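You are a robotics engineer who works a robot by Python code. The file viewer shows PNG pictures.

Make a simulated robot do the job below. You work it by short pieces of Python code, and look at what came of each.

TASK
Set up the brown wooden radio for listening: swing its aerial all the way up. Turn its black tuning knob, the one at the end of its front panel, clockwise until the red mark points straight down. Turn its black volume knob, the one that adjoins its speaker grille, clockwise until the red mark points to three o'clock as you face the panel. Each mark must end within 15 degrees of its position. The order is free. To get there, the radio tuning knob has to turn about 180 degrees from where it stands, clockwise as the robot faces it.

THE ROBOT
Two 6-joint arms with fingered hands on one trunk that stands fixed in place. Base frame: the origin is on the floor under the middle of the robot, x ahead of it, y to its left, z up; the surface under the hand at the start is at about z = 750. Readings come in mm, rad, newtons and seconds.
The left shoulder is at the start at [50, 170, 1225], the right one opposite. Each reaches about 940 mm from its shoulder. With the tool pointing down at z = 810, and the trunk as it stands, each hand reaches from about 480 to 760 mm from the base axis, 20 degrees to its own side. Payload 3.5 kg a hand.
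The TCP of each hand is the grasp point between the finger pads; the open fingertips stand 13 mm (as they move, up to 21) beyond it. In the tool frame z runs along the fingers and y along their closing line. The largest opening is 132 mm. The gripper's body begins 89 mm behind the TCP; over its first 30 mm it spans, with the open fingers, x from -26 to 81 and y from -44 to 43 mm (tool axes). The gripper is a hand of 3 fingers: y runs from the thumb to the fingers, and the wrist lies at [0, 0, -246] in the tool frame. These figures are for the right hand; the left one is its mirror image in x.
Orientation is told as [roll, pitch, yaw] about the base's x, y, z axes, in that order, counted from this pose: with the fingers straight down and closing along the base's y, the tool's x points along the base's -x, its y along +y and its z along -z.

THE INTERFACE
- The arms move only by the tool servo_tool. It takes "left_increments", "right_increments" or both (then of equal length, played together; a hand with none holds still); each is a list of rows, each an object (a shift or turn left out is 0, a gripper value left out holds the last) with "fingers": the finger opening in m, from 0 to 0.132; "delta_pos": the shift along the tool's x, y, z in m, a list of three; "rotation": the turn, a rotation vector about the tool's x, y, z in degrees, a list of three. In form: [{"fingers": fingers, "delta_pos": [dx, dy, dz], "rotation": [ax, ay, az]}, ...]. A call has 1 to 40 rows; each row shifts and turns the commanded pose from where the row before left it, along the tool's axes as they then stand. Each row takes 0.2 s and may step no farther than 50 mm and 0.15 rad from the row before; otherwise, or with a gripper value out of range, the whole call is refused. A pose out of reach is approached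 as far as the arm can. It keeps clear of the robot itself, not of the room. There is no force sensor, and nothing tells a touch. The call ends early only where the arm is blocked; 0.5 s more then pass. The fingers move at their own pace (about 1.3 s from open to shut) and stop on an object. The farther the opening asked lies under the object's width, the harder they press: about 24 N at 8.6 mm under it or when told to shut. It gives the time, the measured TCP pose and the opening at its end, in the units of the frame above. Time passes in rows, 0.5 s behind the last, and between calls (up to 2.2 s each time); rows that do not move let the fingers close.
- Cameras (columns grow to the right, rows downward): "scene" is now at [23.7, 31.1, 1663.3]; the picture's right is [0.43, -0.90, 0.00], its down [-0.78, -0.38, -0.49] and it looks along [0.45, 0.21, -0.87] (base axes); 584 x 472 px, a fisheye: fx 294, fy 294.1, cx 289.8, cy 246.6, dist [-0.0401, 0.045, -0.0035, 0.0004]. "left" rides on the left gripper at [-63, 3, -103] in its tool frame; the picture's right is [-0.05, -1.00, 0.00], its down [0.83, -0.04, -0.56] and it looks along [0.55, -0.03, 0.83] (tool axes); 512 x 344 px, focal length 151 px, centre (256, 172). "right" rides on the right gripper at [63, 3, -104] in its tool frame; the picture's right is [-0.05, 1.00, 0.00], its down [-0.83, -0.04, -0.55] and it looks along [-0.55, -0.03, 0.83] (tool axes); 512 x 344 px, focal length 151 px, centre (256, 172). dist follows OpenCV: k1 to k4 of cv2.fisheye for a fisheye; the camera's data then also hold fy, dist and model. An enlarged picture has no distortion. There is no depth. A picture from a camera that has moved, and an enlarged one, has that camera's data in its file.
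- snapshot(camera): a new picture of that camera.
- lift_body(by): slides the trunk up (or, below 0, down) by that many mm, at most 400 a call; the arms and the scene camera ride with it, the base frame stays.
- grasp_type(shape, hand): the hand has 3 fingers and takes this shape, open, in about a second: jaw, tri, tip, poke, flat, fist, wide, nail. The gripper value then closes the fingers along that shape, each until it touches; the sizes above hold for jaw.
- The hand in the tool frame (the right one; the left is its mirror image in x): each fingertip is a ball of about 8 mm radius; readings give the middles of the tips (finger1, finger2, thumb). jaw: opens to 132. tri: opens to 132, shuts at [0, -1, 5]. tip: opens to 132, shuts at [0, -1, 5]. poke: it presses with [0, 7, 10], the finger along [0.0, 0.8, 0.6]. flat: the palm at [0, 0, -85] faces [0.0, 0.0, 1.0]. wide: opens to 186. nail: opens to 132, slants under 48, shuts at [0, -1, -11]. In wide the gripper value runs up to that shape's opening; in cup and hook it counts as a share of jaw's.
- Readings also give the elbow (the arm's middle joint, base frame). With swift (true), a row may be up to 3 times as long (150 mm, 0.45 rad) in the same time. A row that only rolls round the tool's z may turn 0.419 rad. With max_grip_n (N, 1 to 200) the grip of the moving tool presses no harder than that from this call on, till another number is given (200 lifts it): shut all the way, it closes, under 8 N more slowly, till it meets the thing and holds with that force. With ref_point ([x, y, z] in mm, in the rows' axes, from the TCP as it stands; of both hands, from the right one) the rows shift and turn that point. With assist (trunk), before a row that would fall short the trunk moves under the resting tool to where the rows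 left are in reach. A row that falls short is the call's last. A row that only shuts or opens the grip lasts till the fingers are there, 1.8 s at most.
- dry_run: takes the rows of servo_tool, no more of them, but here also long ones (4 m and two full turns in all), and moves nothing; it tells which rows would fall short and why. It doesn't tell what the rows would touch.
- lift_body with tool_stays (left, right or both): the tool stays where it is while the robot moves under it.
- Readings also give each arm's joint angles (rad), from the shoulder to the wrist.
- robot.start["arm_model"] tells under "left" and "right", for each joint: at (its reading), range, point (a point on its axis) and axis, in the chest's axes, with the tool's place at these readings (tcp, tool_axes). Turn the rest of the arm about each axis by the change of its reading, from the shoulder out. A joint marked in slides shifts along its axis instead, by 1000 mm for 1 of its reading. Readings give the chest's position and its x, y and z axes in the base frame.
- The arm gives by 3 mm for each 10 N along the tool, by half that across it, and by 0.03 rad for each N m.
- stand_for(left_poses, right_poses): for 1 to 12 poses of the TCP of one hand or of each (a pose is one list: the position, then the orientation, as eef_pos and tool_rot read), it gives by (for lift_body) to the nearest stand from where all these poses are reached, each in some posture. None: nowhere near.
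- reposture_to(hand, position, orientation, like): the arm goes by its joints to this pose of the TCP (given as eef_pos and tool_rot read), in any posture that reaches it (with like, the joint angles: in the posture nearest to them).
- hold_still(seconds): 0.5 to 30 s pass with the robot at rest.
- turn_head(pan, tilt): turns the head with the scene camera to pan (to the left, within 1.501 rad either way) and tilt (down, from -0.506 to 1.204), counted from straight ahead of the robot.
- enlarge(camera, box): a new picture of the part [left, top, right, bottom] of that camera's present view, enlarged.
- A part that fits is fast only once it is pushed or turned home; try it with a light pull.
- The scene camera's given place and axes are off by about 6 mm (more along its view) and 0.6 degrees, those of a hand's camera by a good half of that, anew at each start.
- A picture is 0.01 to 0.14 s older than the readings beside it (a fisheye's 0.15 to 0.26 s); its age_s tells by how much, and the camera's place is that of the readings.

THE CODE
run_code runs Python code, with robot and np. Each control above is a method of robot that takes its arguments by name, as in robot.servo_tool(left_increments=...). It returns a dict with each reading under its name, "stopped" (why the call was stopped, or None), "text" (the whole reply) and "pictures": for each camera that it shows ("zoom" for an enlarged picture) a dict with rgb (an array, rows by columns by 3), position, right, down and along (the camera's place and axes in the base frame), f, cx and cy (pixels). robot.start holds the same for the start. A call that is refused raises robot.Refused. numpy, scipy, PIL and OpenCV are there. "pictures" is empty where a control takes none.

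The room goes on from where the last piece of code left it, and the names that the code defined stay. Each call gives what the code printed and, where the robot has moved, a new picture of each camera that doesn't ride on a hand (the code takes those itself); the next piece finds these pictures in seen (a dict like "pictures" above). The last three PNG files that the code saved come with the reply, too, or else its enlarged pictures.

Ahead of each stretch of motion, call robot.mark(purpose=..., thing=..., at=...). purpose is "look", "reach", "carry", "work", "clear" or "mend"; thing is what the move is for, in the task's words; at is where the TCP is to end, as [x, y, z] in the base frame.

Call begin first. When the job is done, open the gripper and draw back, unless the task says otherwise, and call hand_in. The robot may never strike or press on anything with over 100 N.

Request:
begin()

```text
The code runs in /workdir/runs/start0.
time_s: 0.0
left_eef_pos: [410.2, 498.9, 1207.5]
left_tool_rot: [0.001, 0.0, 0.002]
left_width: 132.0
left_shape: jaw
left_fingertips: [[-12.5, 74.5, 4.7], [12.0, 74.2, 4.6], [-0.1, -75.5, 4.2]]
left_joint angles: [0.738, 2.012, 0.0, 0.117, 0.0, -2.011, 0.833]
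left_elbow: [341.9, 437.2, 1411.8]
right_eef_pos: [602.7, 32.1, 1252.1]
right_tool_rot: [0.0, 0.0, 0.0]
right_width: 132.1
right_shape: jaw
right_fingertips: [[12.5, 74.1, 5.5], [-12.2, 74.3, 4.4], [0.2, -75.1, 4.1]]
right_joint angles: [-0.349, 2.009, 0.0, 0.229, 0.0, -2.009, -1.222]
right_elbow: [517.5, -4.2, 1457.1]
trunk travel left (down, up): [-710.0, 0.0]
chest position: [1.6, 1.4, 1224.0]
chest axes: [[1.0, 0.0, -0.0008], [0.0, 1.0, -0.0007], [0.0008, 0.0007, 1.0]]
head pan, tilt: [0.449, 1.052]
at 0 s; pictures: scene
```

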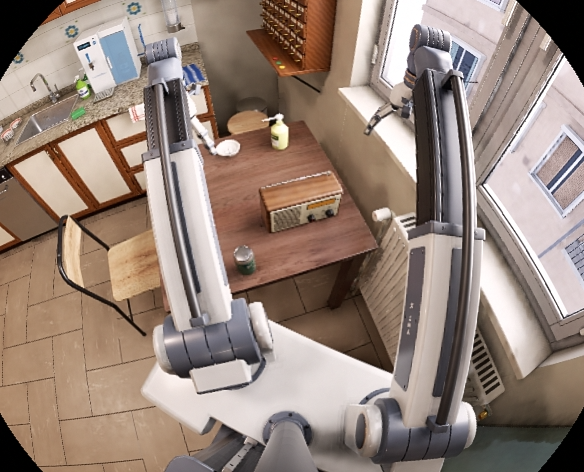

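```python
import json
print(robot.start.keys())
for k,v in robot.start.items():
    if k not in('pictures',): print(k, v)
p=robot.start['pictures']['scene']
print({k:v for k,v in p.items() if k!='rgb'})
r=robot.enlarge(camera='scene', box=[250,155,355,245])
print(r['text'])
print({k:v for k,v in r['pictures']['zoom'].items() if k!='rgb'})
z1=r['pictures']['zoom']
```

```text
dict_keys(['stopped', 'text', 'time_s', 'left_eef_pos', 'left_tool_rot', 'left_width', 'left_shape', 'left_fingertips', 'left_joint angles', 'left_elbow', 'right_eef_pos', 'right_tool_rot', 'right_width', 'right_shape', 'right_fingertips', 'right_joint angles', 'right_elbow', 'trunk travel left (down, up)', 'chest position', 'chest axes', 'head pan, tilt', 'pictures', 'arm_model'])
stopped None
text time_s: 0.0
left_eef_pos: [410.2, 498.9, 1207.5]
left_tool_rot: [0.001, 0.0, 0.002]
left_width: 132.0
left_shape: jaw
left_fingertips: [[-12.5, 74.5, 4.7], [12.0, 74.2, 4.6], [-0.1, -75.5, 4.2]]
left_joint angles: [0.738, 2.012, 0.0, 0.117, 0.0, -2.011, 0.833]
left_elbow: [341.9, 437.2, 1411.8]
right_eef_pos: [602.7, 32.1, 1252.1]
right_tool_rot: [0.0, 0.0, 0.0]
right_width: 132.1
right_shape: jaw
right_fingertips: [[12.5, 74.1, 5.5], [-12.2, 74.3, 4.4], [0.2, -75.1, 4.1]]
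right_joint angles: [-0.349, 2.009, 0.0, 0.229, 0.0, -2.009, -1.222]
right_elbow: [517.5, -4.2, 1457.1]
trunk travel left (down, up): [-710.0, 0.0]
chest position: [1.6, 1.4, 1224.0]
chest axes: [[1.0, 0.0, -0.0008], [0.0, 1.0, -0.0007], [0.0008, 0.0007, 1.0]]
head pan, tilt: [0.449, 1.052]
time_s 0.0
left_eef_pos [410.2, 498.9, 1207.5]
left_tool_rot [0.001, 0.0, 0.002]
left_width 132.0
left_shape jaw
left_fingertips [[-12.5, 74.5, 4.7], [12.0, 74.2, 4.6], [-0.1, -75.5, 4.2]]
left_joint angles [0.738, 2.012, 0.0, 0.117, 0.0, -2.011, 0.833]
left_elbow [341.9, 437.2, 1411.8]
right_eef_pos [602.7, 32.1, 1252.1]
right_tool_rot [0.0, 0.0, 0.0]
right_width 132.1
right_shape jaw
right_fingertips [[12.5, 74.1, 5.5], [-12.2, 74.3, 4.4], [0.2, -75.1, 4.1]]
right_joint angles [-0.349, 2.009, 0.0, 0.229, 0.0, -2.009, -1.222]
right_elbow [517.5, -4.2, 1457.1]
trunk travel left (down, up) [-710.0, 0.0]
chest position [1.6, 1.4, 1224.0]
chest axes [[1.0, 0.0, -0.0008], [0.0, 1.0, -0.0007], [0.0008, 0.0007, 1.0]]
head pan, tilt [0.449, 1.052]
arm_model {'left': {'at': [0.7388, 2.01289, 0.0, 0.11729, 0.0, -2.0101, 0.832], 'range': [[-1.8675, 1.8675], [0.66323, 2.40855], [0.0, 0.0], [0.0, 0.27925], [-2.86234, 2.86234], [-2.00713, 2.00713], [-3.00197, 3.00197]], 'point': [[49.1, 169.3, -129.1], [49.0, 169.2, 0.9], [249.3, 351.7, 129.5], [341.0, 435.2, 188.4], [341.0, 435.2, 188.4], [407.8, 496.0, 231.3], [408.0, 496.2, 166.3]], 'axis': [[-0.0008, -0.0007, 1.0], [0.6734, -0.7393, 0.0001], [0.0, 0.0, 0.0], [0.6678, 0.6084, 0.4288], [-0.6678, -0.6084, -0.4288], [0.6734, -0.7393, 0.0], [-0.0029, -0.0026, 1.0]], 'slides': [False, False, False, True, False, False, False], 'tcp': [408.5, 496.7, -15.1], 'tool_axes': [[-1.0, 0.0, -0.0029], [0.0, 1.0, 0.0026], [0.0029, 0.0026, -1.0]]}, 'right': {'at':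 [-0.34819, 2.00887, 0.0, 0.22829, 0.00017, -2.00852, -1.22225], 'range': [[-1.8675, 1.8675], [0.66323, 2.40855], [0.0, 0.0], [0.0, 0.27925], [-2.86234, 2.86234], [-2.00713, 2.00713], [-3.00197, 3.00197]], 'point': [[49.1, -170.7, -129.3], [49.0, -170.8, 0.7], [304.2, -78.2, 128.2], [515.5, -1.6, 233.8], [515.5, -1.6, 233.8], [600.5, 29.3, 276.3], [600.6, 29.3, 211.3]], 'axis': [[0.0008, 0.0007, -1.0], [0.3412, -0.94, -0.0003], [0.0, 0.0, 0.0], [0.8508, 0.3087, 0.4252], [0.8508, 0.3087, 0.4252], [0.3413, -0.94, -0.0005], [0.0012, 0.001, -1.0]], 'slides': [False, False, False, True, False, False, False], 'tcp': [600.8, 29.5, 29.9], 'tool_axes': [[-1.0, 0.0003, -0.0012], [0.0003, 1.0, 0.001], [0.0012, 0.001, -1.0]]}}
{'position': array([  23.7,   31.1, 1663.3]), 'right': array([ 4.339e-01, -9.009e-01,  2.000e-04]), 'down': array([-0.783 , -0.3773, -0.4946]), 'along': array([ 0.4457,  0.2144, -0.8691]), 'f': 294.0, 'cx': 289.8, 'cy': 246.6, 'fy': 294.1, 'dist': array([-0.0401,  0.045 , -0.0035,  0.0004]), 'model': 'fisheye', 'age_s': 0.157}
5.28 times; it has an f, cx and cy of its own
{'position': array([  23.7,   31.1, 1663.3]), 'right': array([ 4.339e-01, -9.009e-01,  2.000e-04]), 'down': array([-0.783 , -0.3773, -0.4946]), 'along': array([ 0.4457,  0.2144, -0.8691]), 'f': 1552.5, 'cx': 219.7, 'cy': 551.6, 'age_s': 0.157}
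at 0 s; pictures: 002_zoom.png
```

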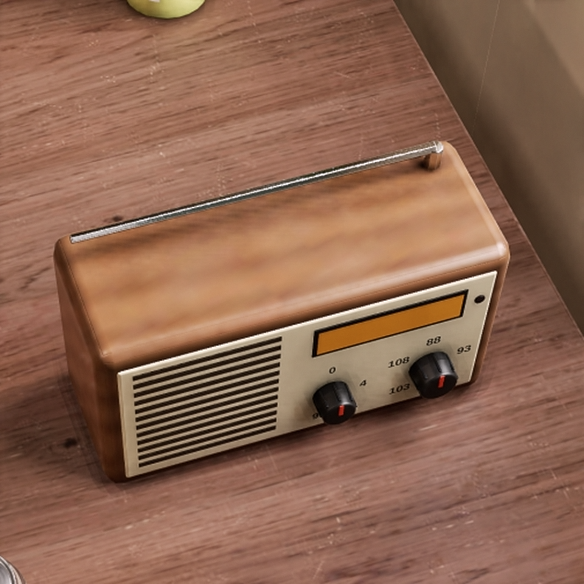

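```python
from PIL import Image
import cv2
def save(p,name,scale=1):
    im=Image.fromarray(p['rgb'])
    if scale!=1: im=im.resize((int(im.width*scale),int(im.height*scale)),Image.LANCZOS)
    im.save(name)
def info(p): return {k:(np.round(v,4) if isinstance(v,np.ndarray) else v) for k,v in p.items() if k!='rgb'}
r=robot.snapshot(camera='left'); L0=r['pictures']['left']; print(info(L0)); save(L0,'L0.png',2)
r=robot.snapshot(camera='right'); R0=r['pictures']['right']; print(info(R0)); save(R0,'R0.png',2)
r=robot.enlarge(camera='scene', box=[200,100,400,300]); z2=r['pictures']['zoom']; print(info(z2)); save(z2,'z2.png',1.5)
```

```text
{'position': array([ 473.5,  500.2, 1311.6]), 'right': array([ 5.120e-02, -9.986e-01, -7.000e-04]), 'down': array([-0.8309, -0.043 ,  0.5548]), 'along': array([-0.5541, -0.0278, -0.8321]), 'f': 151.1, 'cx': 256.0, 'cy': 172.0, 'age_s': 0.029}
{'position': array([ 540.7,   34.9, 1357.1]), 'right': array([ 0.0513,  0.9986, -0.0017]), 'down': array([ 0.8314, -0.0417,  0.5541]), 'along': array([ 0.5533, -0.0299, -0.8324]), 'f': 151.1, 'cx': 256.0, 'cy': 172.0, 'age_s': 0.031}
{'position': array([  23.7,   31.1, 1663.3]), 'right': array([ 4.339e-01, -9.009e-01,  2.000e-04]), 'down': array([-0.783 , -0.3773, -0.4946]), 'along': array([ 0.4457,  0.2144, -0.8691]), 'f': 742.3, 'cx': 259.1, 'cy': 435.7, 'age_s': 0.157}
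at 0 s; pictures: L0.png, R0.png, z2.png
```

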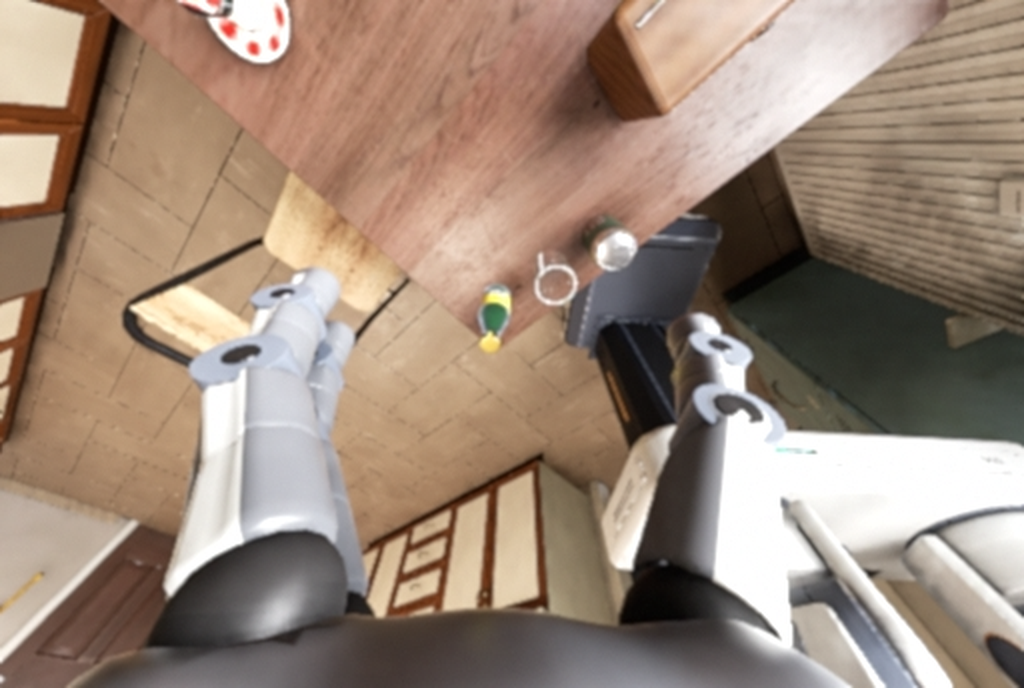

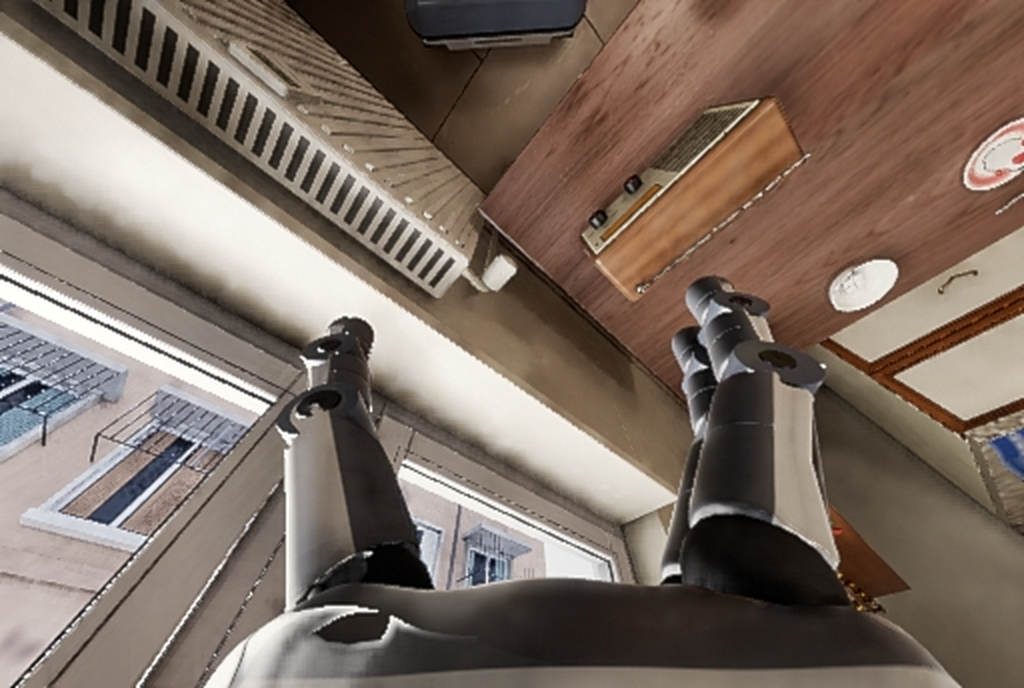

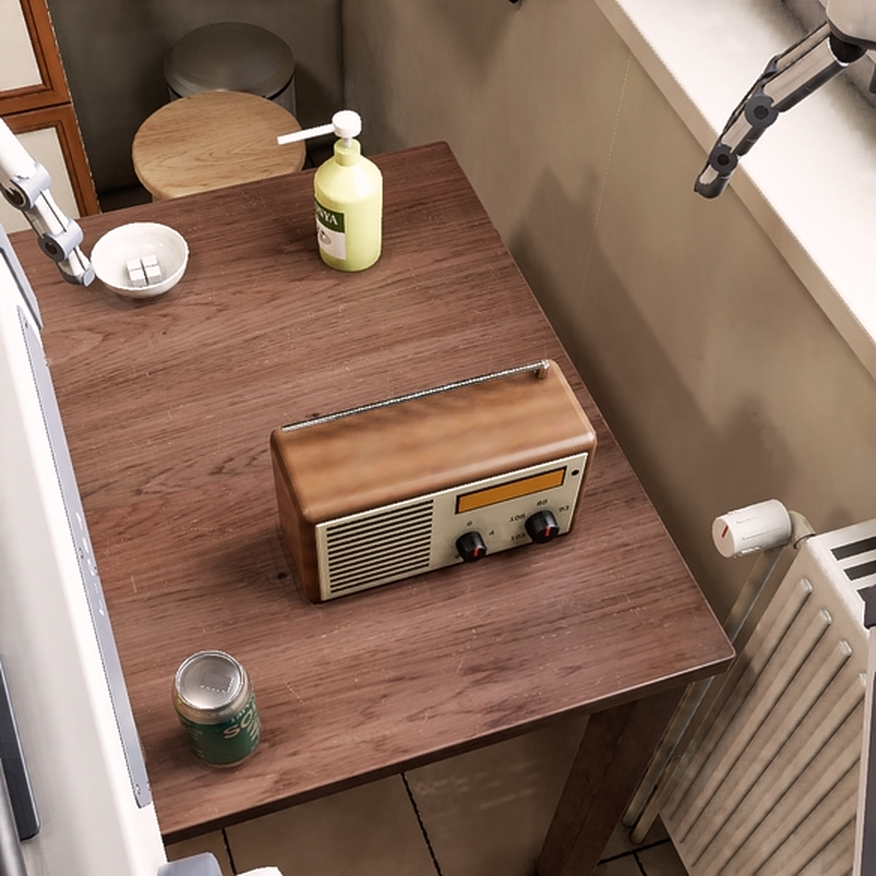

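```python
r=robot.enlarge(camera='right', box=[280,35,420,160]); zr=r['pictures']['zoom']; print(info(zr), zr['rgb'].shape); save(zr,'zr.png',2)
r=robot.enlarge(camera='left', box=[280,0,410,80]); zl=r['pictures']['zoom']; print(info(zl), zl['rgb'].shape); save(zl,'zl.png',2)
save(z1,'z1.png',2)
```

```text
{'position': array([ 540.7,   34.9, 1357.1]), 'right': array([ 0.0513,  0.9986, -0.0017]), 'down': array([ 0.8314, -0.0417,  0.5541]), 'along': array([ 0.5533, -0.0299, -0.8324]), 'f': 415.9, 'cx': -2.7, 'cy': 377.0, 'age_s': 0.031} (344, 512, 3)
{'position': array([ 473.5,  500.2, 1311.6]), 'right': array([ 5.120e-02, -9.986e-01, -7.000e-04]), 'down': array([-0.8309, -0.043 ,  0.5548]), 'along': array([-0.5541, -0.0278, -0.8321]), 'f': 595.2, 'cx': -94.5, 'cy': 677.4, 'age_s': 0.029} (344, 512, 3)
at 0 s; pictures: zr.png, zl.png, z1.png
```

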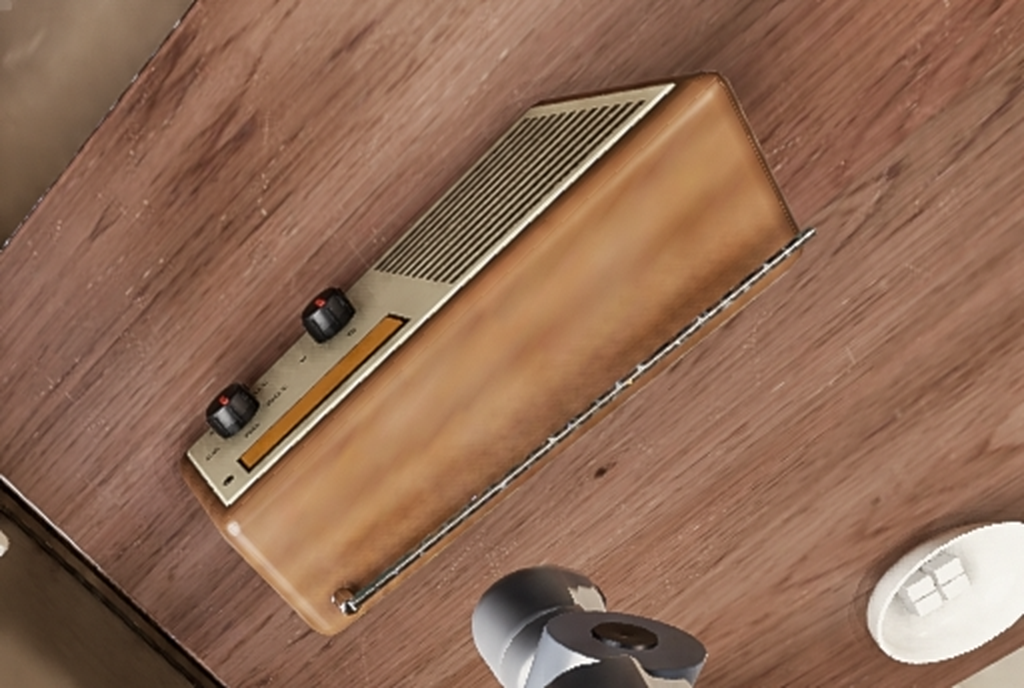

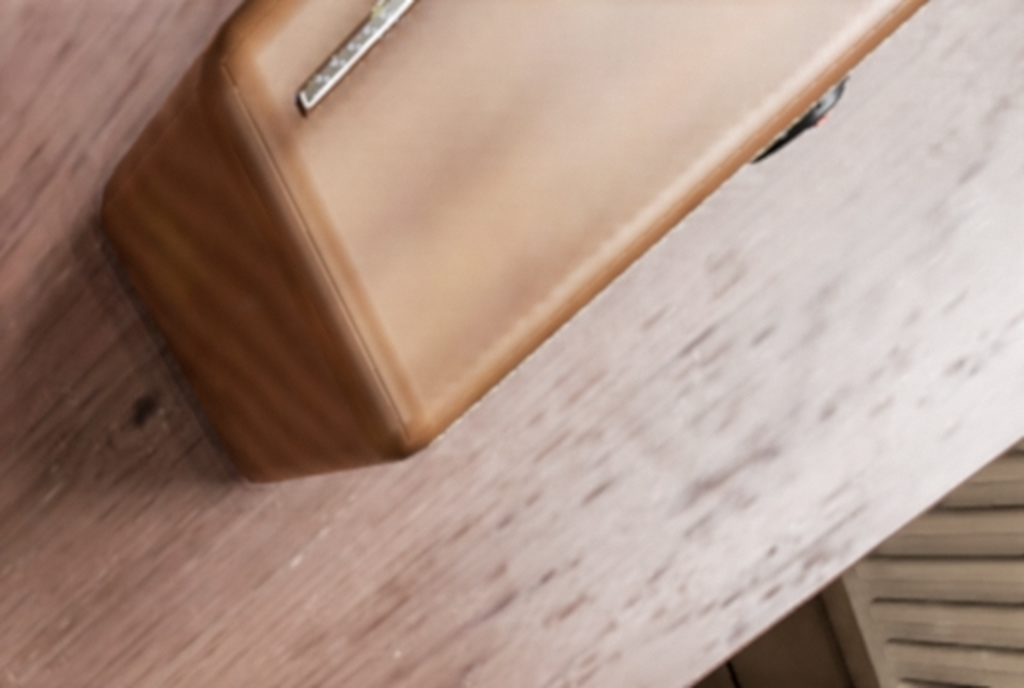

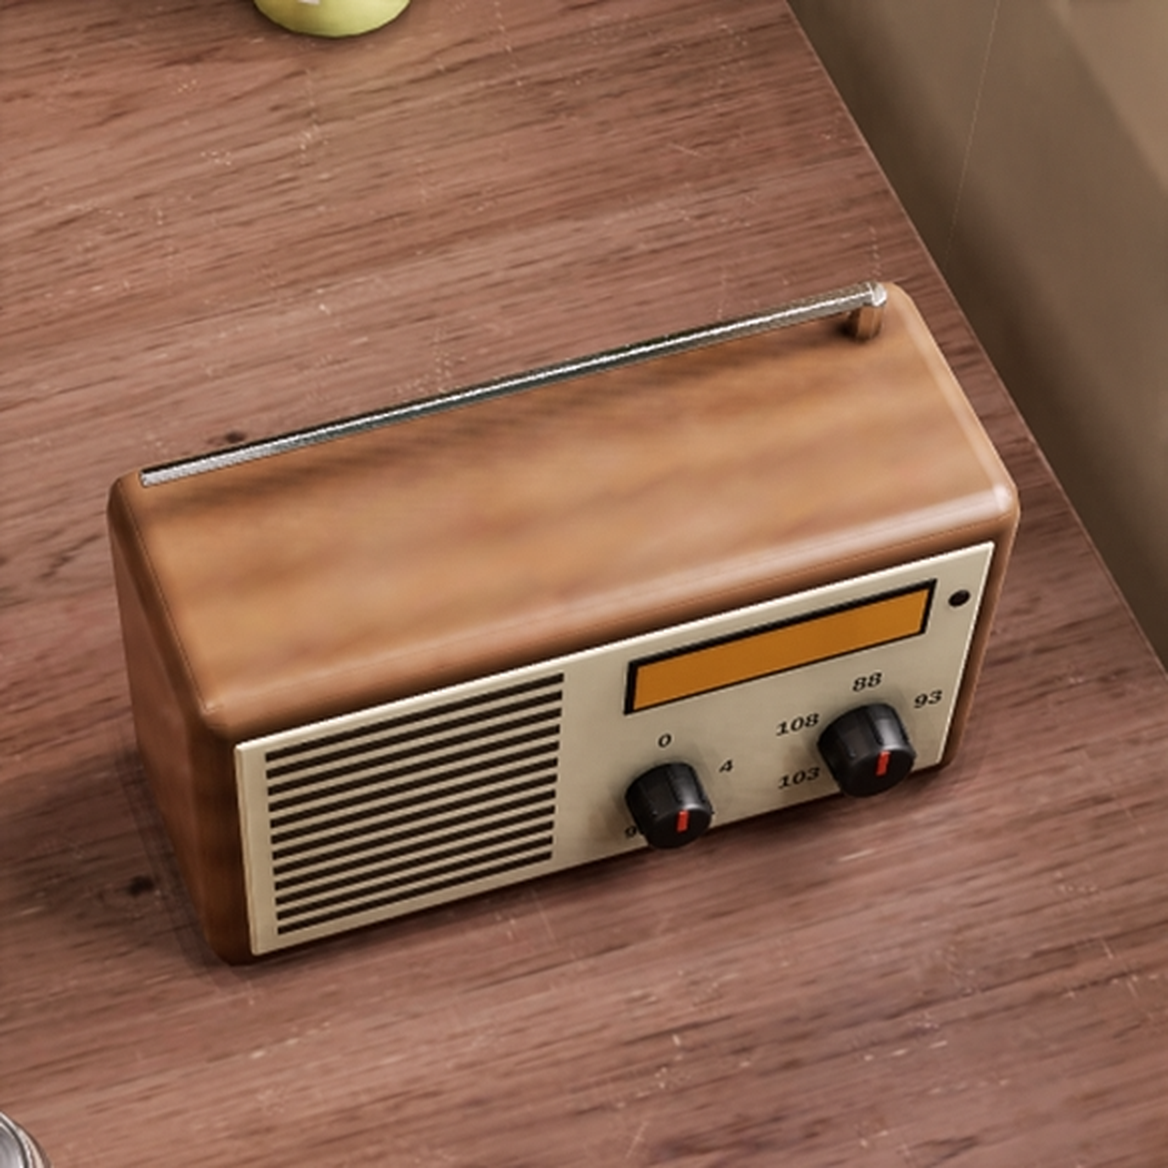

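```python
def ray(p,u,v):
    d=np.array(p['along'])+np.array(p['right'])*(u-p['cx'])/p['f']+np.array(p['down'])*(v-p['cy'])/p['f']
    return np.array(p['position'],float), d/np.linalg.norm(d)
def tri(obs):
    A=np.zeros((3,3));b=np.zeros(3);rs=[]
    for p,u,v in obs:
        o,d=ray(p,u,v);M=np.eye(3)-np.outer(d,d);A+=M;b+=M@o;rs.append((o,M))
    X=np.linalg.solve(A,b)
    return X,[round(float(np.linalg.norm(M@(X-o))),1) for o,M in rs]
def proj(p,X):
    d=np.array(X,float)-p['position'];z=d@p['along']
    return np.array([p['cx']+p['f']*(d@p['right'])/z,p['cy']+p['f']*(d@p['down'])/z])
def onplane(p,u,v,P0,n):
    o,d=ray(p,u,v);n=np.array(n,float);return o+d*((np.array(P0)-o)@n)/(d@n)
np.set_printoptions(precision=3,suppress=True)
F={'atip':[(z1,143,478),(zr,814,233),(zl,301,104)],
'atip_sr':[(z1,143,478),(zr,814,233)],
'atip_lr':[(zl,301,104),(zr,814,233)],
'apiv':[(z1,878,295),(zr,346,605)],
'pTL':[(z1,236,746),(zr,675,84)],
'pTR':[(z1,994,542),(zr,227,505)],
'pBL':[(z1,253,954),(zr,527,110)],
'pBR':[(z1,943,762),(zr,188,455)],
'vmark':[(z1,683,821),(zr,319,303)],
'tmark':[(z1,883,763),(zr,224,400)],
'led':[(z1,959,598),(zr,229,481)],
'dTL':[(z1,628,662),(zr,410,319)],
'dTR':[(z1,937,579),(zr,247,472)],
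'dBL':[(z1,625,714),(zr,389,313)],
'dBR':[(z1,926,634),(zr,237,461)],
'knot':[(z1,140,885),(zl,143,408)],
'knot2':[(z1,235,437),(zr,601,471)],
}
P={}
for k,o in F.items():
    X,e=tri([(p,u/2,v/2) for p,u,v in o]);P[k]=X;print(k,X.round(1),e)
```

```text
atip [568.  393.6 922.3] [2.6, 3.6, 1.9]
atip_sr [570.9 398.5 916. ] [1.9, 1.9]
atip_lr [568.8 392.8 924.8] [2.3, 2.3]
apiv [739.1 219.5 920.2] [2.5, 2.5]
pTL [512.6 337.5 882.2] [1.6, 1.6]
pTR [691.6 156.2 881.6] [3.2, 3.2]
pBL [513.3 338.4 758.7] [0.6, 0.6]
pBR [694.7 157.1 757.2] [4.0, 4.0]
vmark [600.1 219.4 802.6] [2.4, 2.4]
tmark [650.6 168.1 804. ] [3.0, 3.0]
led [685.  162.1 857.3] [3.3, 3.3]
dTL [602.2 244.3 872.6] [2.1, 2.1]
dTR [675.9 168.2 873.4] [2.7, 2.7]
dBL [602.2 243.9 845.5] [2.3, 2.3]
dBR [677.2 169.  843.8] [3.6, 3.6]
knot [523.4 384.4 760. ] [3.2, 3.2]
knot2 [722.1 454.8 753.3] [0.7, 0.7]
at 0 s; pictures: none, as the robot has not moved
```

```python
for nm,(u,v) in {'FR':(733,655),'FL':(163,835),'BR':(445,142),'can':(228,735)}.items():
    print(nm,onplane(z2,u/1.5,v/1.5,[0,0,752],[0,0,1]).round(0))
print('corner',tri([(z2,733/1.5,655/1.5),(R0,479/2,207/2)]))
print('can top',tri([(z2,212/1.5,683/1.5),(L0,615/2,249/2)]))
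r=robot.enlarge(camera='scene', box=[296,190,346,232]); z3=r['pictures']['zoom']; print(info(z3), z3['rgb'].shape); save(z3,'z3.png',2)
r=robot.enlarge(camera='right', box=[285,80,345,125]); zr2=r['pictures']['zoom']; print(info(zr2)); save(zr2,'zr2.png',2)
r=robot.enlarge(camera='scene', box=[345,30,465,150]); z4=r['pictures']['zoom']; save(z4,'z4.png',1.5)
```

```text
FR [630. -37. 752.]
FL [245. 353. 752.]
BR [1198.  517.  752.]
can [352. 350. 752.]
corner (array([638.232, -35.58 , 739.574]), [2.1, 2.1])
can top (array([348.785, 344.216, 863.312]), [2.8, 2.8])
{'position': array([  23.7,   31.1, 1663.3]), 'right': array([ 0.434, -0.901,  0.   ]), 'down': array([-0.783, -0.377, -0.495]), 'along': array([ 0.446,  0.214, -0.869]), 'f': 2178.6, 'cx': 54.8, 'cy': 561.4, 'age_s': 0.157} (584, 584, 3)
{'position': array([ 540.7,   34.9, 1357.1]), 'right': array([ 0.051,  0.999, -0.002]), 'down': array([ 0.831, -0.042,  0.554]), 'along': array([ 0.553, -0.03 , -0.832]), 'f': 1155.2, 'cx': -195.0, 'cy': 703.3, 'age_s': 0.031}
at 0 s; pictures: z3.png, zr2.png, z4.png
```

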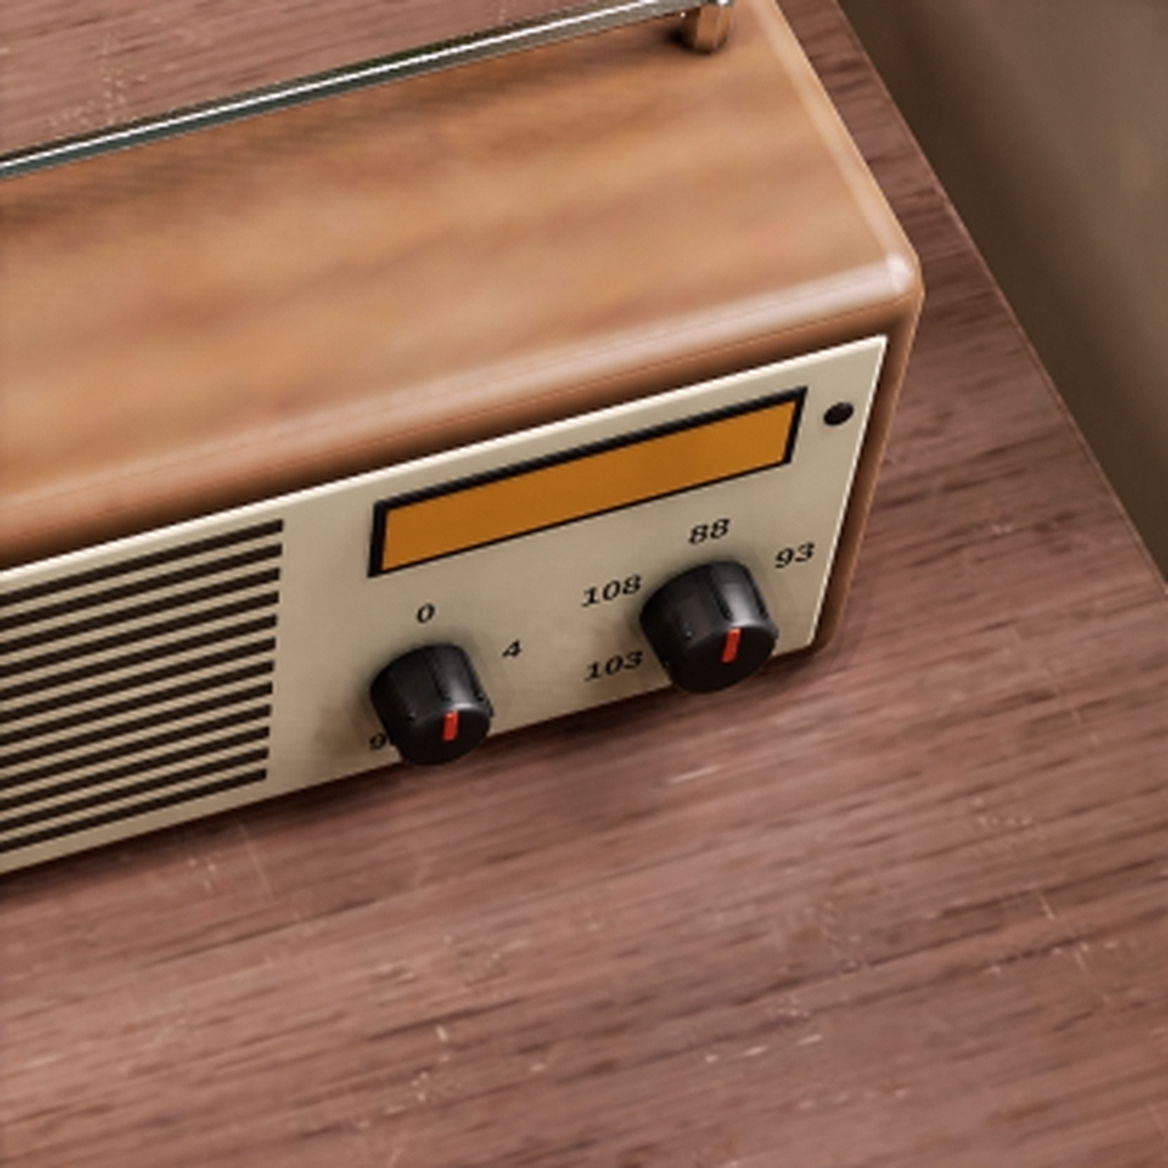

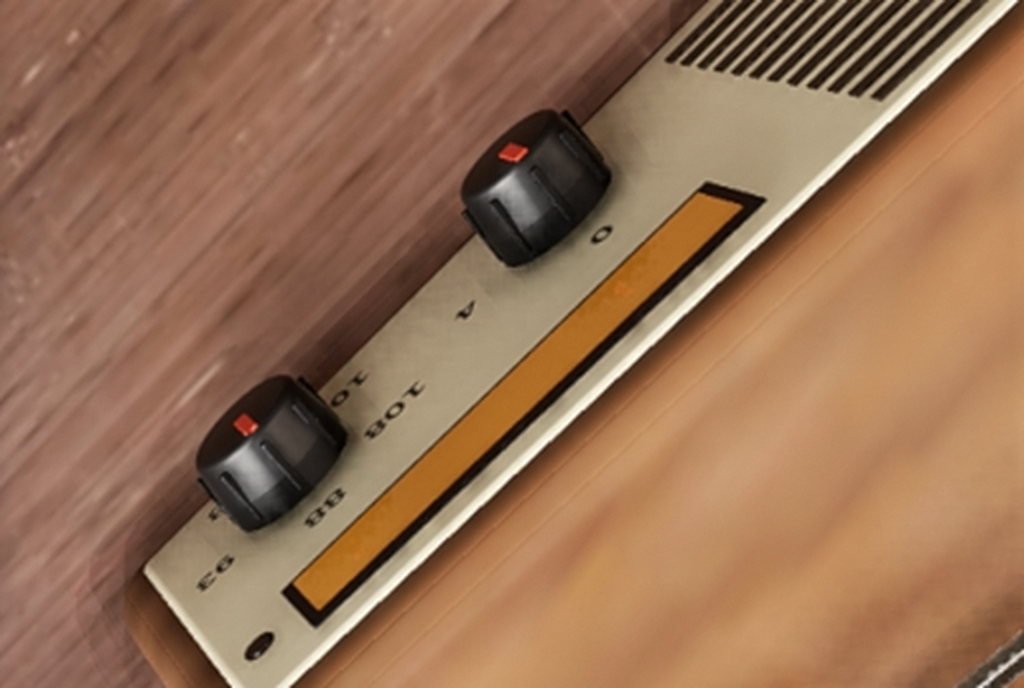

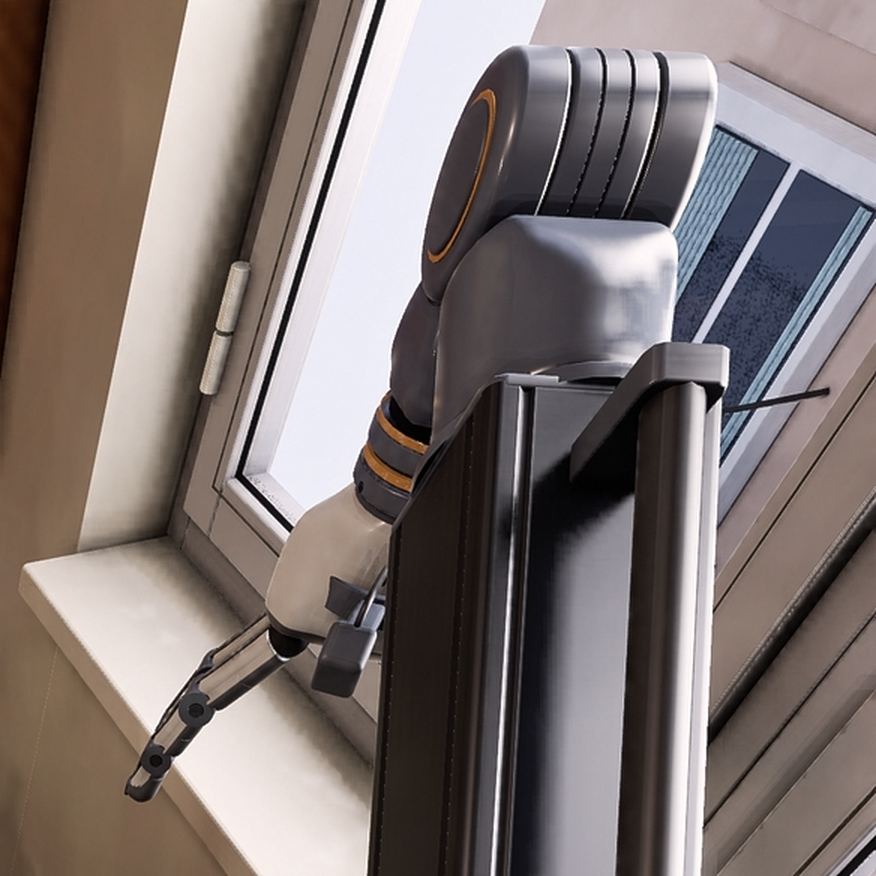

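```python
from scipy.spatial.transform import Rotation as Rot, Slerp
from scipy.optimize import least_squares
yaw=np.radians(44.6)
f=np.array([np.cos(yaw),np.sin(yaw),0]); rr=np.array([np.sin(yaw),-np.cos(yaw),0]); Z=np.array([0,0,1.])
O=np.mean([P[k] for k in ['pTL','pTR','pBL','pBR']],0); O[2]=0
def loc(X): d=np.array(X)-O; return np.array([d@rr,d@f,d[2]])
def glob(a,b,c): return O+a*rr+b*f+c*Z
for k in P: print(k,loc(P[k]).round(1))
print('labels from scene')
for k,(u,v) in {'88':(709,531),'93':(795,555),'108':(611,591),'103':(613,663),'0':(426,613),'4':(512,650),'9':(378,742),'pBR':(811,643),'pTR':(886,336),'bodyBR':(822,652)}.items():
    print(k,loc(onplane(z3,u/2,v/2,O,f)).round(1))
print('labels from right')
for k,(u,v) in {'88':(325,507),'93':(216,573),'108':(395,410),'0':(601,235),'4':(466,311),'pBR':(145,569)}.items():
    print(k,loc(onplane(zr2,u/2,v/2,O,f)).round(1))
for nm,a,b in [('vmark',(450,726),(513,153)),('tmark',(731,646),(245,424)),('vface',(446,729),(507,155)),('tface',(725,651),(241,425))]:
    X,e=tri([(z3,a[0]/2,a[1]/2),(zr2,b[0]/2,b[1]/2)]);print(nm,loc(X).round(1),e)
X,e=tri([(z1,866/2,332/2),(zr,343/2,596/2)]);print('post base',loc(X),e)
print('table FR',loc([630,-37,752]),'FL',loc([245,353,752]),'can',loc([350,347,752]))
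```

```text
atip [-128.8   77.8  922.3]
atip_sr [-130.2   83.3  916. ]
atip_lr [-127.7   77.8  924.8]
apiv [115.3  77.3 920.2]
pTL [-127.7   -1.1  882.2]
pTR [127.   -0.9 881.6]
pBL [-127.9    0.   758.7]
pBR [128.5   2.  757.2]
vmark [ 17.8 -21.7 802.6]
tmark [ 89.8 -21.8 804. ]
led [118.2  -1.4 857.3]
dTL [  1.6  -2.7 872.6]
dTR [107.5  -3.6 873.4]
dBL [  1.8  -3.  845.5]
dBR [107.9  -2.2 843.8]
knot [-153.5   39.5  760. ]
knot2 [-64.1 230.5 753.3]
labels from scene
88 [ 93.7  -0.  817.6]
93 [119.4  -0.  797. ]
108 [ 69.6   0.  803.9]
103 [ 73.6   0.  772.2]
0 [ 20.5  -0.  816.5]
4 [ 44.9  -0.  790.6]
9 [ 11.1  -0.  766.8]
pBR [130.   -0.  755.5]
pTR [130.6   0.  875.8]
bodyBR [134.   -0.  749.8]
labels from right
88 [ 88.2  -0.  826.1]
93 [113.5   0.  807.2]
108 [ 64.7   0.  812.4]
0 [ 16.1  -0.  823.5]
4 [ 40.5   0.  798.2]
pBR [125.2  -0.  768.4]
vmark [ 17.4 -21.6 802.9] [2.4, 2.4]
tmark [ 90.  -21.4 802.9] [2.8, 2.8]
vface [ 17.6 -20.6 799.4] [1.7, 1.7]
tface [ 90.3 -19.9 798.1] [2.2, 2.2]
post base [114.097  81.216 901.627] [4.1, 4.1]
table FR [ 221.351 -180.428  752.   ] FL [-326.668 -180.718  752.   ] can [-248.67  -110.168  752.   ]
at 0 s; pictures: none, as the robot has not moved
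```

```python
AM=robot.start['arm_model']; CH=np.array(robot.start['chest position'])
R00=np.diag([-1.,1,-1])
def rpy2R(rpy): return Rot.from_euler('xyz',rpy).as_matrix()@R00
def R2rpy(R): return Rot.from_matrix(R@R00.T).as_euler('xyz')
CA=np.array(robot.start['chest axes']).T
def fk(h,q,pts=False):
    m=AM[h];R=np.eye(3);t=np.zeros(3);out=[]
    for i in range(7):
        a=np.array(m['axis'][i],float);p=np.array(m['point'][i],float);d=q[i]-m['at'][i]
        out.append(CH+CA@(R@p+t))
        if np.linalg.norm(a)<.5: continue
        a/=np.linalg.norm(a)
        if m['slides'][i]: t=t+R@(a*d*1000)
        else:
            Ri=Rot.from_rotvec(a*d).as_matrix();t=t+R@(p-Ri@p);R=R@Ri
    pos=CH+CA@(R@np.array(m['tcp'])+t);Rt=CA@R@np.array(m['tool_axes']).T
    return (pos,Rt,out) if pts else (pos,Rt)
def ik(h,pos,R,q0):
    idx=[0,1,3,4,5,6]
    def res(x):
        q=np.zeros(7);q[idx]=x;p,Rt=fk(h,q)
        return np.r_[(p-pos)/200,Rot.from_matrix(R.T@Rt).as_rotvec()]
    s=least_squares(res,np.array(q0,float)[idx],method='lm');q=np.zeros(7);q[idx]=s.x
    return q
def ax(v,deg): return Rot.from_rotvec(np.array(v,float)/np.linalg.norm(v)*np.radians(deg)).as_matrix()
def knobR(h,roll,tilt):
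    R=np.column_stack([Z,rr,f]) if h=='right' else np.column_stack([-Z,-rr,f])
    return ax(f,roll)@ax(rr,-tilt)@R
print(np.linalg.det(knobR('right',0,0)),np.linalg.det(knobR('left',0,0)),knobR('right',0,12)[:,2], knobR('right',30,0)[:,0]@rr)
for h,q0s in [('right',[[-.4,.9,0,.15,0,.7,1.5],[-.4,.9,0,.15,2.4,-.7,-1.5],]),('left',[[-.3,.9,0,.15,1,1,1.5],[-.3,.9,0,.15,-2,-1,-1.5]])]:
  for q0 in q0s:
    print(h,q0)
    for nm,a in [('tune',90),('vol',17.6)]:
        for roll in(-55,-10,35):
            R=knobR(h,roll,12);pos=glob(a,-13,798)-11*R[:,2]
            print('  ',nm,roll,ik(h,pos,R,q0))
```

```text
1.0 1.0 [ 0.696  0.687 -0.208] 0.5
right [-0.4, 0.9, 0, 0.15, 0, 0.7, 1.5]
   tune -55 [-0.463  0.841  0.     0.174 -0.244  0.623  0.783]
   tune -10 [-0.391  0.882  0.     0.169 -0.668  0.573  1.903]
   tune 35 [-0.312  0.889  0.     0.187 -0.957  0.732  2.891]
   vol -55 [-0.626  0.822  0.     0.162  0.033  0.63   0.576]
   vol -10 [-0.547  0.858  0.     0.152 -0.381  0.535  1.684]
   vol 35 [-0.459  0.859  0.     0.166 -0.748  0.667  2.742]
right [-0.4, 0.9, 0, 0.15, 2.4, -0.7, -1.5]
   tune -55 [-0.463  0.841  0.     0.174  2.897 -0.623 -2.358]
   tune -10 [-0.391  0.882  0.     0.169  2.473 -0.573 -1.238]
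   tune 35 [-0.312  0.889  0.     0.187  2.185 -0.732 -0.25 ]
   vol -55 [-0.626  0.822  0.     0.162  3.174 -0.63  -2.565]
   vol -10 [-0.547  0.858  0.     0.152  2.76  -0.535 -1.457]
   vol 35 [-0.459  0.859  0.     0.166  2.394 -0.667 -0.4  ]
left [-0.3, 0.9, 0, 0.15, 1, 1, 1.5]
   tune -55 [-0.344  0.816  0.     0.158  1.206  1.045  1.786]
   tune -10 [-0.377  0.88   0.     0.167  1.442  1.093  0.853]
   tune 35 [-0.41   0.907  0.     0.201  1.547  1.261  0.024]
   vol -55 [-0.256  0.734  0.     0.113  1.083  1.022  1.903]
   vol -10 [-0.302  0.803  0.     0.118  1.344  1.051  0.951]
   vol 35 [-0.346  0.835  0.     0.151  1.48   1.216  0.102]
left [-0.3, 0.9, 0, 0.15, -2, -1, -1.5]
   tune -55 [-0.344  0.816  0.     0.158 -1.936 -1.045 -1.355]
   tune -10 [-0.377  0.88   0.     0.167 -1.7   -1.093 -2.288]
   tune 35 [-0.41   0.907  0.     0.201 -1.594 -1.261 -3.118]
   vol -55 [-0.256  0.734  0.     0.113 -2.059 -1.022 -1.239]
   vol -10 [-0.302  0.803  0.     0.118 -1.797 -1.051 -2.191]
   vol 35 [-0.346  0.835  0.     0.151 -1.661 -1.216 -3.039]
at 0 s; pictures: none, as the robot has not moved
```

```python
cmd={h:(np.array(robot.start[h+'_eef_pos'],float),rpy2R(robot.start[h+'_tool_rot'])) for h in('left','right')}
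last=robot.start
def mkrows(h,poses,fing=None,start=None):
    p,R=start or cmd[h];rows=[]
    for i,(p2,R2) in enumerate(poses):
        row={'delta_pos':(R.T@(p2-p)/1000).tolist(),'rotation':np.degrees(Rot.from_matrix(R.T@R2).as_rotvec()).tolist()}
        if fing is not None:
            v=fing[i] if hasattr(fing,'__len__') else fing
            if v is not None: row['fingers']=float(v)/1000
        rows.append(row);p,R=p2,R2
    return rows
def stats(rows): return len(rows),round(max(np.linalg.norm(r['delta_pos']) for r in rows)*1000,1),round(max(np.radians(np.linalg.norm(r['rotation'])) for r in rows),3)
def meas(h,r=None):
    r=r or last; return np.array(r[h+'_eef_pos'],float),rpy2R(r[h+'_tool_rot'])
def go(h,poses,fing=None,**kw):
    global last
    rows=mkrows(h,poses,fing)
    r=robot.servo_tool(**{h+'_increments':rows},**kw);last=r;cmd[h]=poses[-1]
    p,R=meas(h)
    print('stopped',r['stopped'],'t',r['time_s'],'loc',loc(p).round(1),'err(loc)',(loc(p)-loc(cmd[h][0])).round(1),'rot err',np.degrees(Rot.from_matrix(R@cmd[h][1].T).as_rotvec()).round(2))
    print(' width',r[h+'_width'],'tips',r[h+'_fingertips'],'q',r[h+'_joint angles'],'chest',r.get('chest position'))
    return r
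def ease(n,a=0.25):
    t=np.linspace(0,1,2001);v=np.minimum(1,np.minimum(t,1-t)/a+0.15);s=np.cumsum(v);s=(s-s[0])/(s[-1]-s[0])
    return np.interp(np.arange(1,n+1)/n,t,s)
def lerp(A,B,n,a=0.25):
    sl=Slerp([0,1],Rot.from_matrix([A[1],B[1]]))
    return [(A[0]+(B[0]-A[0])*s,sl(min(1,s)).as_matrix()) for s in ease(n,a)]
def bez(pts,s):
    pts=[np.array(p,float) for p in pts]
    while len(pts)>1: pts=[a+(b-a)*s for a,b in zip(pts[:-1],pts[1:])]
    return pts[0]
TILT=13
def kR(roll): return ax(f,roll+8)@ax(rr,-TILT)@ax(f,-8)@np.column_stack([Z,rr,f])
for nm,a in [('tune',90),('vol',17.6)]:
    for roll in(-55,-10,35):
        R=kR(roll);pos=glob(a,-13,798)-11*R[:,2]
        print(nm,roll,ik('right',pos,R,[-.4,.9,0,.15,0,.7,1.5]))
Rg=kR(-55);pg=glob(17.6,-13,798)-11*Rg[:,2]
pre=pg-60*Rg[:,2]+np.array([0,0,6.])
qa=np.array(robot.start['right_joint angles']);qb=ik('right',pre,Rg,[-.6,.8,0,.15,0,.6,.6]);print(qb,loc(pre))
def wristpath(h,qa,qb,curve,ss,A,B):
    out=[];qs=[];x=qa[[0,1,3]].copy()
    pa,Ra=fk(h,qa);dRa=A[1]@Ra.T
    for s in ss:
        q=qa+(qb-qa)*s;tgt=curve(s)
        def res(x):
            q[[0,1,3]]=x;return fk(h,q)[0]-tgt
        x=least_squares(res,x,method='lm').x;q[[0,1,3]]=x
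        R=Rot.from_rotvec(Rot.from_matrix(dRa).as_rotvec()*(1-s)).as_matrix()@fk(h,q)[1]
        out.append((tgt,R));qs.append(q.copy())
    return out,qs
A=cmd['right']
curve=lambda s: bez([A[0],A[0]+np.array([20,40,-170]),pre+np.array([10,-15,110]),pre],s)
poses,qs=wristpath('right',qa,qb,curve,ease(20,0.2),A,(pre,Rg))
for (p,R),q in zip(poses,qs): print(loc(p).round(0),q, np.degrees(np.arcsin(R[2,2])).round(0))
rows=mkrows('right',poses);print(stats(rows))
test=poses+[(pg,Rg)]+[(glob(17.6,-13,798)-11*kR(a)[:,2],kR(a)) for a in range(-45,36,10)]
print(robot.dry_run(right_increments=mkrows('right',test))['text'])
```

```text
tune -55 [-0.461  0.854  0.     0.17  -0.274  0.578  0.806]
tune -10 [-0.377  0.893  0.     0.169 -0.765  0.569  1.982]
tune 35 [-0.297  0.892  0.     0.192 -1.009  0.767  2.926]
vol -55 [-0.622  0.834  0.     0.157  0.02   0.582  0.583]
vol -10 [-0.531  0.868  0.     0.151 -0.483  0.521  1.768]
vol 35 [-0.441  0.861  0.     0.17  -0.814  0.698  2.788]
[-0.624  0.78   0.     0.103  0.022  0.637  0.582] [  5.919 -82.18  814.893]
[ 152. -149. 1244.] [-0.352  1.999  0.     0.219  0.    -1.966 -1.193] -88.0
[ 150. -146. 1228.] [-0.358  1.984  0.     0.2    0.001 -1.885 -1.137] -84.0
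[ 147. -140. 1205.] [-0.367  1.956  0.     0.172  0.002 -1.765 -1.056] -79.0
[ 140. -134. 1177.] [-0.38   1.913  0.     0.139  0.003 -1.613 -0.952] -73.0
[ 133. -127. 1148.] [-0.395  1.859  0.     0.108  0.005 -1.459 -0.847] -67.0
[ 124. -122. 1120.] [-0.412  1.796  0.     0.08   0.006 -1.304 -0.741] -62.0
[ 114. -116. 1092.] [-0.43   1.725  0.     0.057  0.007 -1.149 -0.636] -57.0
[ 103. -111. 1064.] [-0.45   1.647  0.     0.039  0.008 -0.995 -0.53 ] -53.0
[  92. -106. 1037.] [-0.469  1.564  0.     0.025  0.01  -0.84  -0.425] -49.0
[  81. -102. 1011.] [-0.489  1.477  0.     0.015  0.011 -0.685 -0.319] -45.0
[ 69. -98. 985.] [-0.51   1.388  0.     0.01   0.012 -0.531 -0.214] -41.0
[ 58. -95. 960.] [-0.529  1.298  0.     0.009  0.013 -0.376 -0.108] -37.0
[ 47. -92. 936.] [-0.549  1.208  0.     0.013  0.015 -0.221 -0.003] -33.0
[ 37. -89. 912.] [-0.567  1.121  0.     0.02   0.016 -0.067  0.102] -30.0
[ 28. -87. 889.] [-0.583  1.037  0.     0.031  0.017  0.088  0.208] -26.0
[ 20. -85. 867.] [-0.598  0.957  0.     0.046  0.019  0.242  0.313] -21.0
[ 13. -84. 846.] [-0.61   0.884  0.     0.065  0.02   0.394  0.417] -17.0
[  9. -83. 831.] [-0.618  0.831  0.     0.083  0.021  0.514  0.498] -13.0
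[  7. -82. 820.] [-0.622  0.797  0.     0.096  0.022  0.595  0.554] -10.0
[  6. -82. 815.] [-0.624  0.78   0.     0.103  0.022  0.637  0.582] -9.0
(20, np.float64(30.5), np.float64(0.141))
every row is in reach
right fingertips at the last pose, as now bent (base frame): [[653.0, 175.0, 768.0], [639.0, 181.0, 748.0], [557.0, 261.0, 844.0]]
at 0 s; pictures: scene
```

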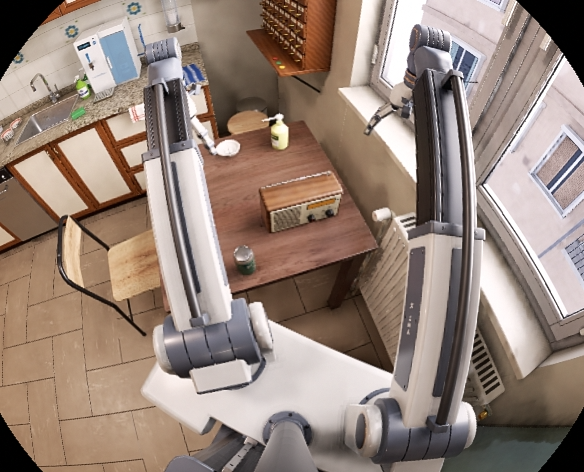

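```python
robot.mark(purpose='reach',thing='volume knob',at=pg.round(0).tolist())
fing=[132-(132-48)*min(1,(i+1)/12) for i in range(len(poses))]
r=go('right',poses,fing)
R1=robot.snapshot(camera='right')['pictures']['right'];save(R1,'R1.png',2);print(info(R1));pose_R1=meas('right');tips_R1=np.array(last['right_fingertips'])
```

```text
stopped None t 5.2 loc [  6.1 -82.2 818. ] err(loc) [0.1 0.  3.1] rot err [-0.11  0.22 -0.08]
 width 47.6 tips [[11.4, 32.0, 4.8], [-11.6, 32.3, 5.1], [-0.4, -32.5, 4.6]] q [-0.625, 0.784, 0.0, 0.101, 0.024, 0.632, 0.581] chest [1.3, 1.5, 1224.0]
{'position': array([441.7, 171.2, 871. ]), 'right': array([ 0.448, -0.425,  0.787]), 'down': array([-0.134, -0.902, -0.411]), 'along': array([ 0.884,  0.079, -0.461]), 'f': 151.1, 'cx': 256.0, 'cy': 172.0, 'age_s': 0.041}
at 5 s; pictures: scene, R1.png
```

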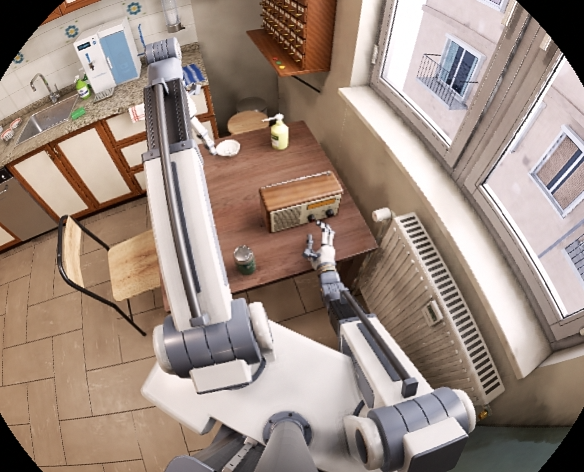

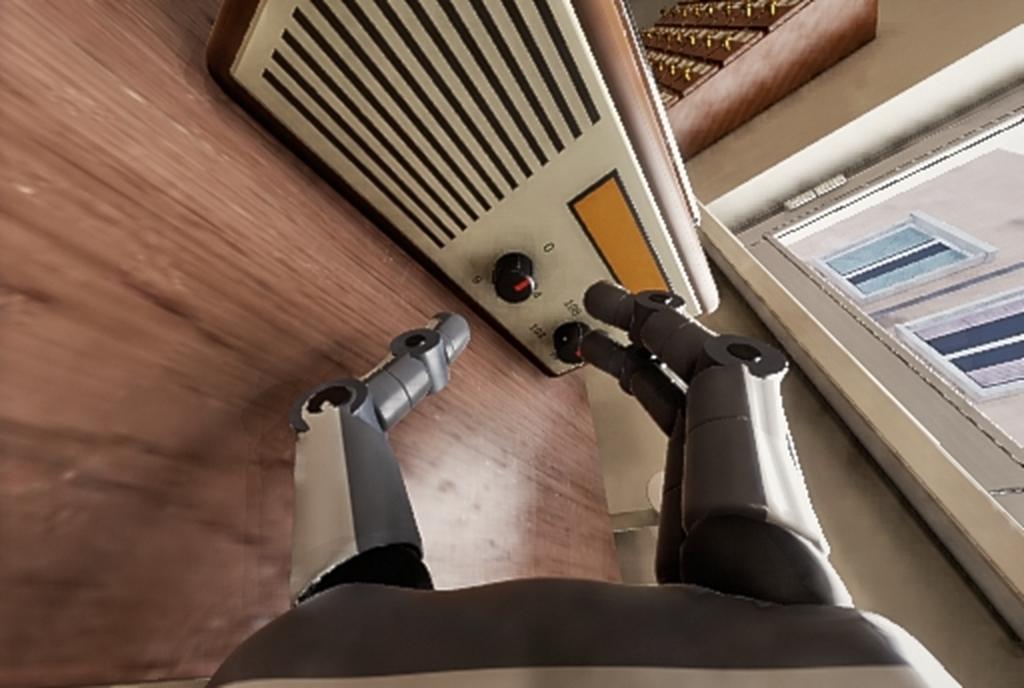

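```python
zr3=robot.enlarge(camera='right', box=[205,95,355,196])['pictures']['zoom']; print(info(zr3)); save(zr3,'zr3.png',2)
z5=robot.enlarge(camera='scene', box=[280,195,370,285])['pictures']['zoom']; print(info(z5)); save(z5,'z5.png',2)
im=cv2.resize(R1['rgb'],None,fx=2,fy=2,interpolation=cv2.INTER_CUBIC)
for k in P:
    u=proj(R1,P[k])*2;cv2.circle(im,(int(u[0]),int(u[1])),3,(0,255,0),-1)
for t in tips_R1:
    u=proj(R1,pose_R1[0]+pose_R1[1]@t)*2;cv2.circle(im,(int(u[0]),int(u[1])),3,(255,255,0),-1)
Image.fromarray(im).save('ov.png')
```

```text
{'position': array([441.7, 171.2, 871. ]), 'right': array([ 0.448, -0.425,  0.787]), 'down': array([-0.134, -0.902, -0.411]), 'along': array([ 0.884,  0.079, -0.461]), 'f': 514.7, 'cx': 174.3, 'cy': 262.3, 'age_s': 0.041}
{'position': array([  23.3,   31.2, 1663.3]), 'right': array([ 0.434, -0.901,  0.   ]), 'down': array([-0.783, -0.377, -0.495]), 'along': array([ 0.446,  0.214, -0.869]), 'f': 1835.9, 'cx': 62.2, 'cy': 335.3, 'age_s': 0.166}
at 5 s; pictures: zr3.png, z5.png, ov.png
```

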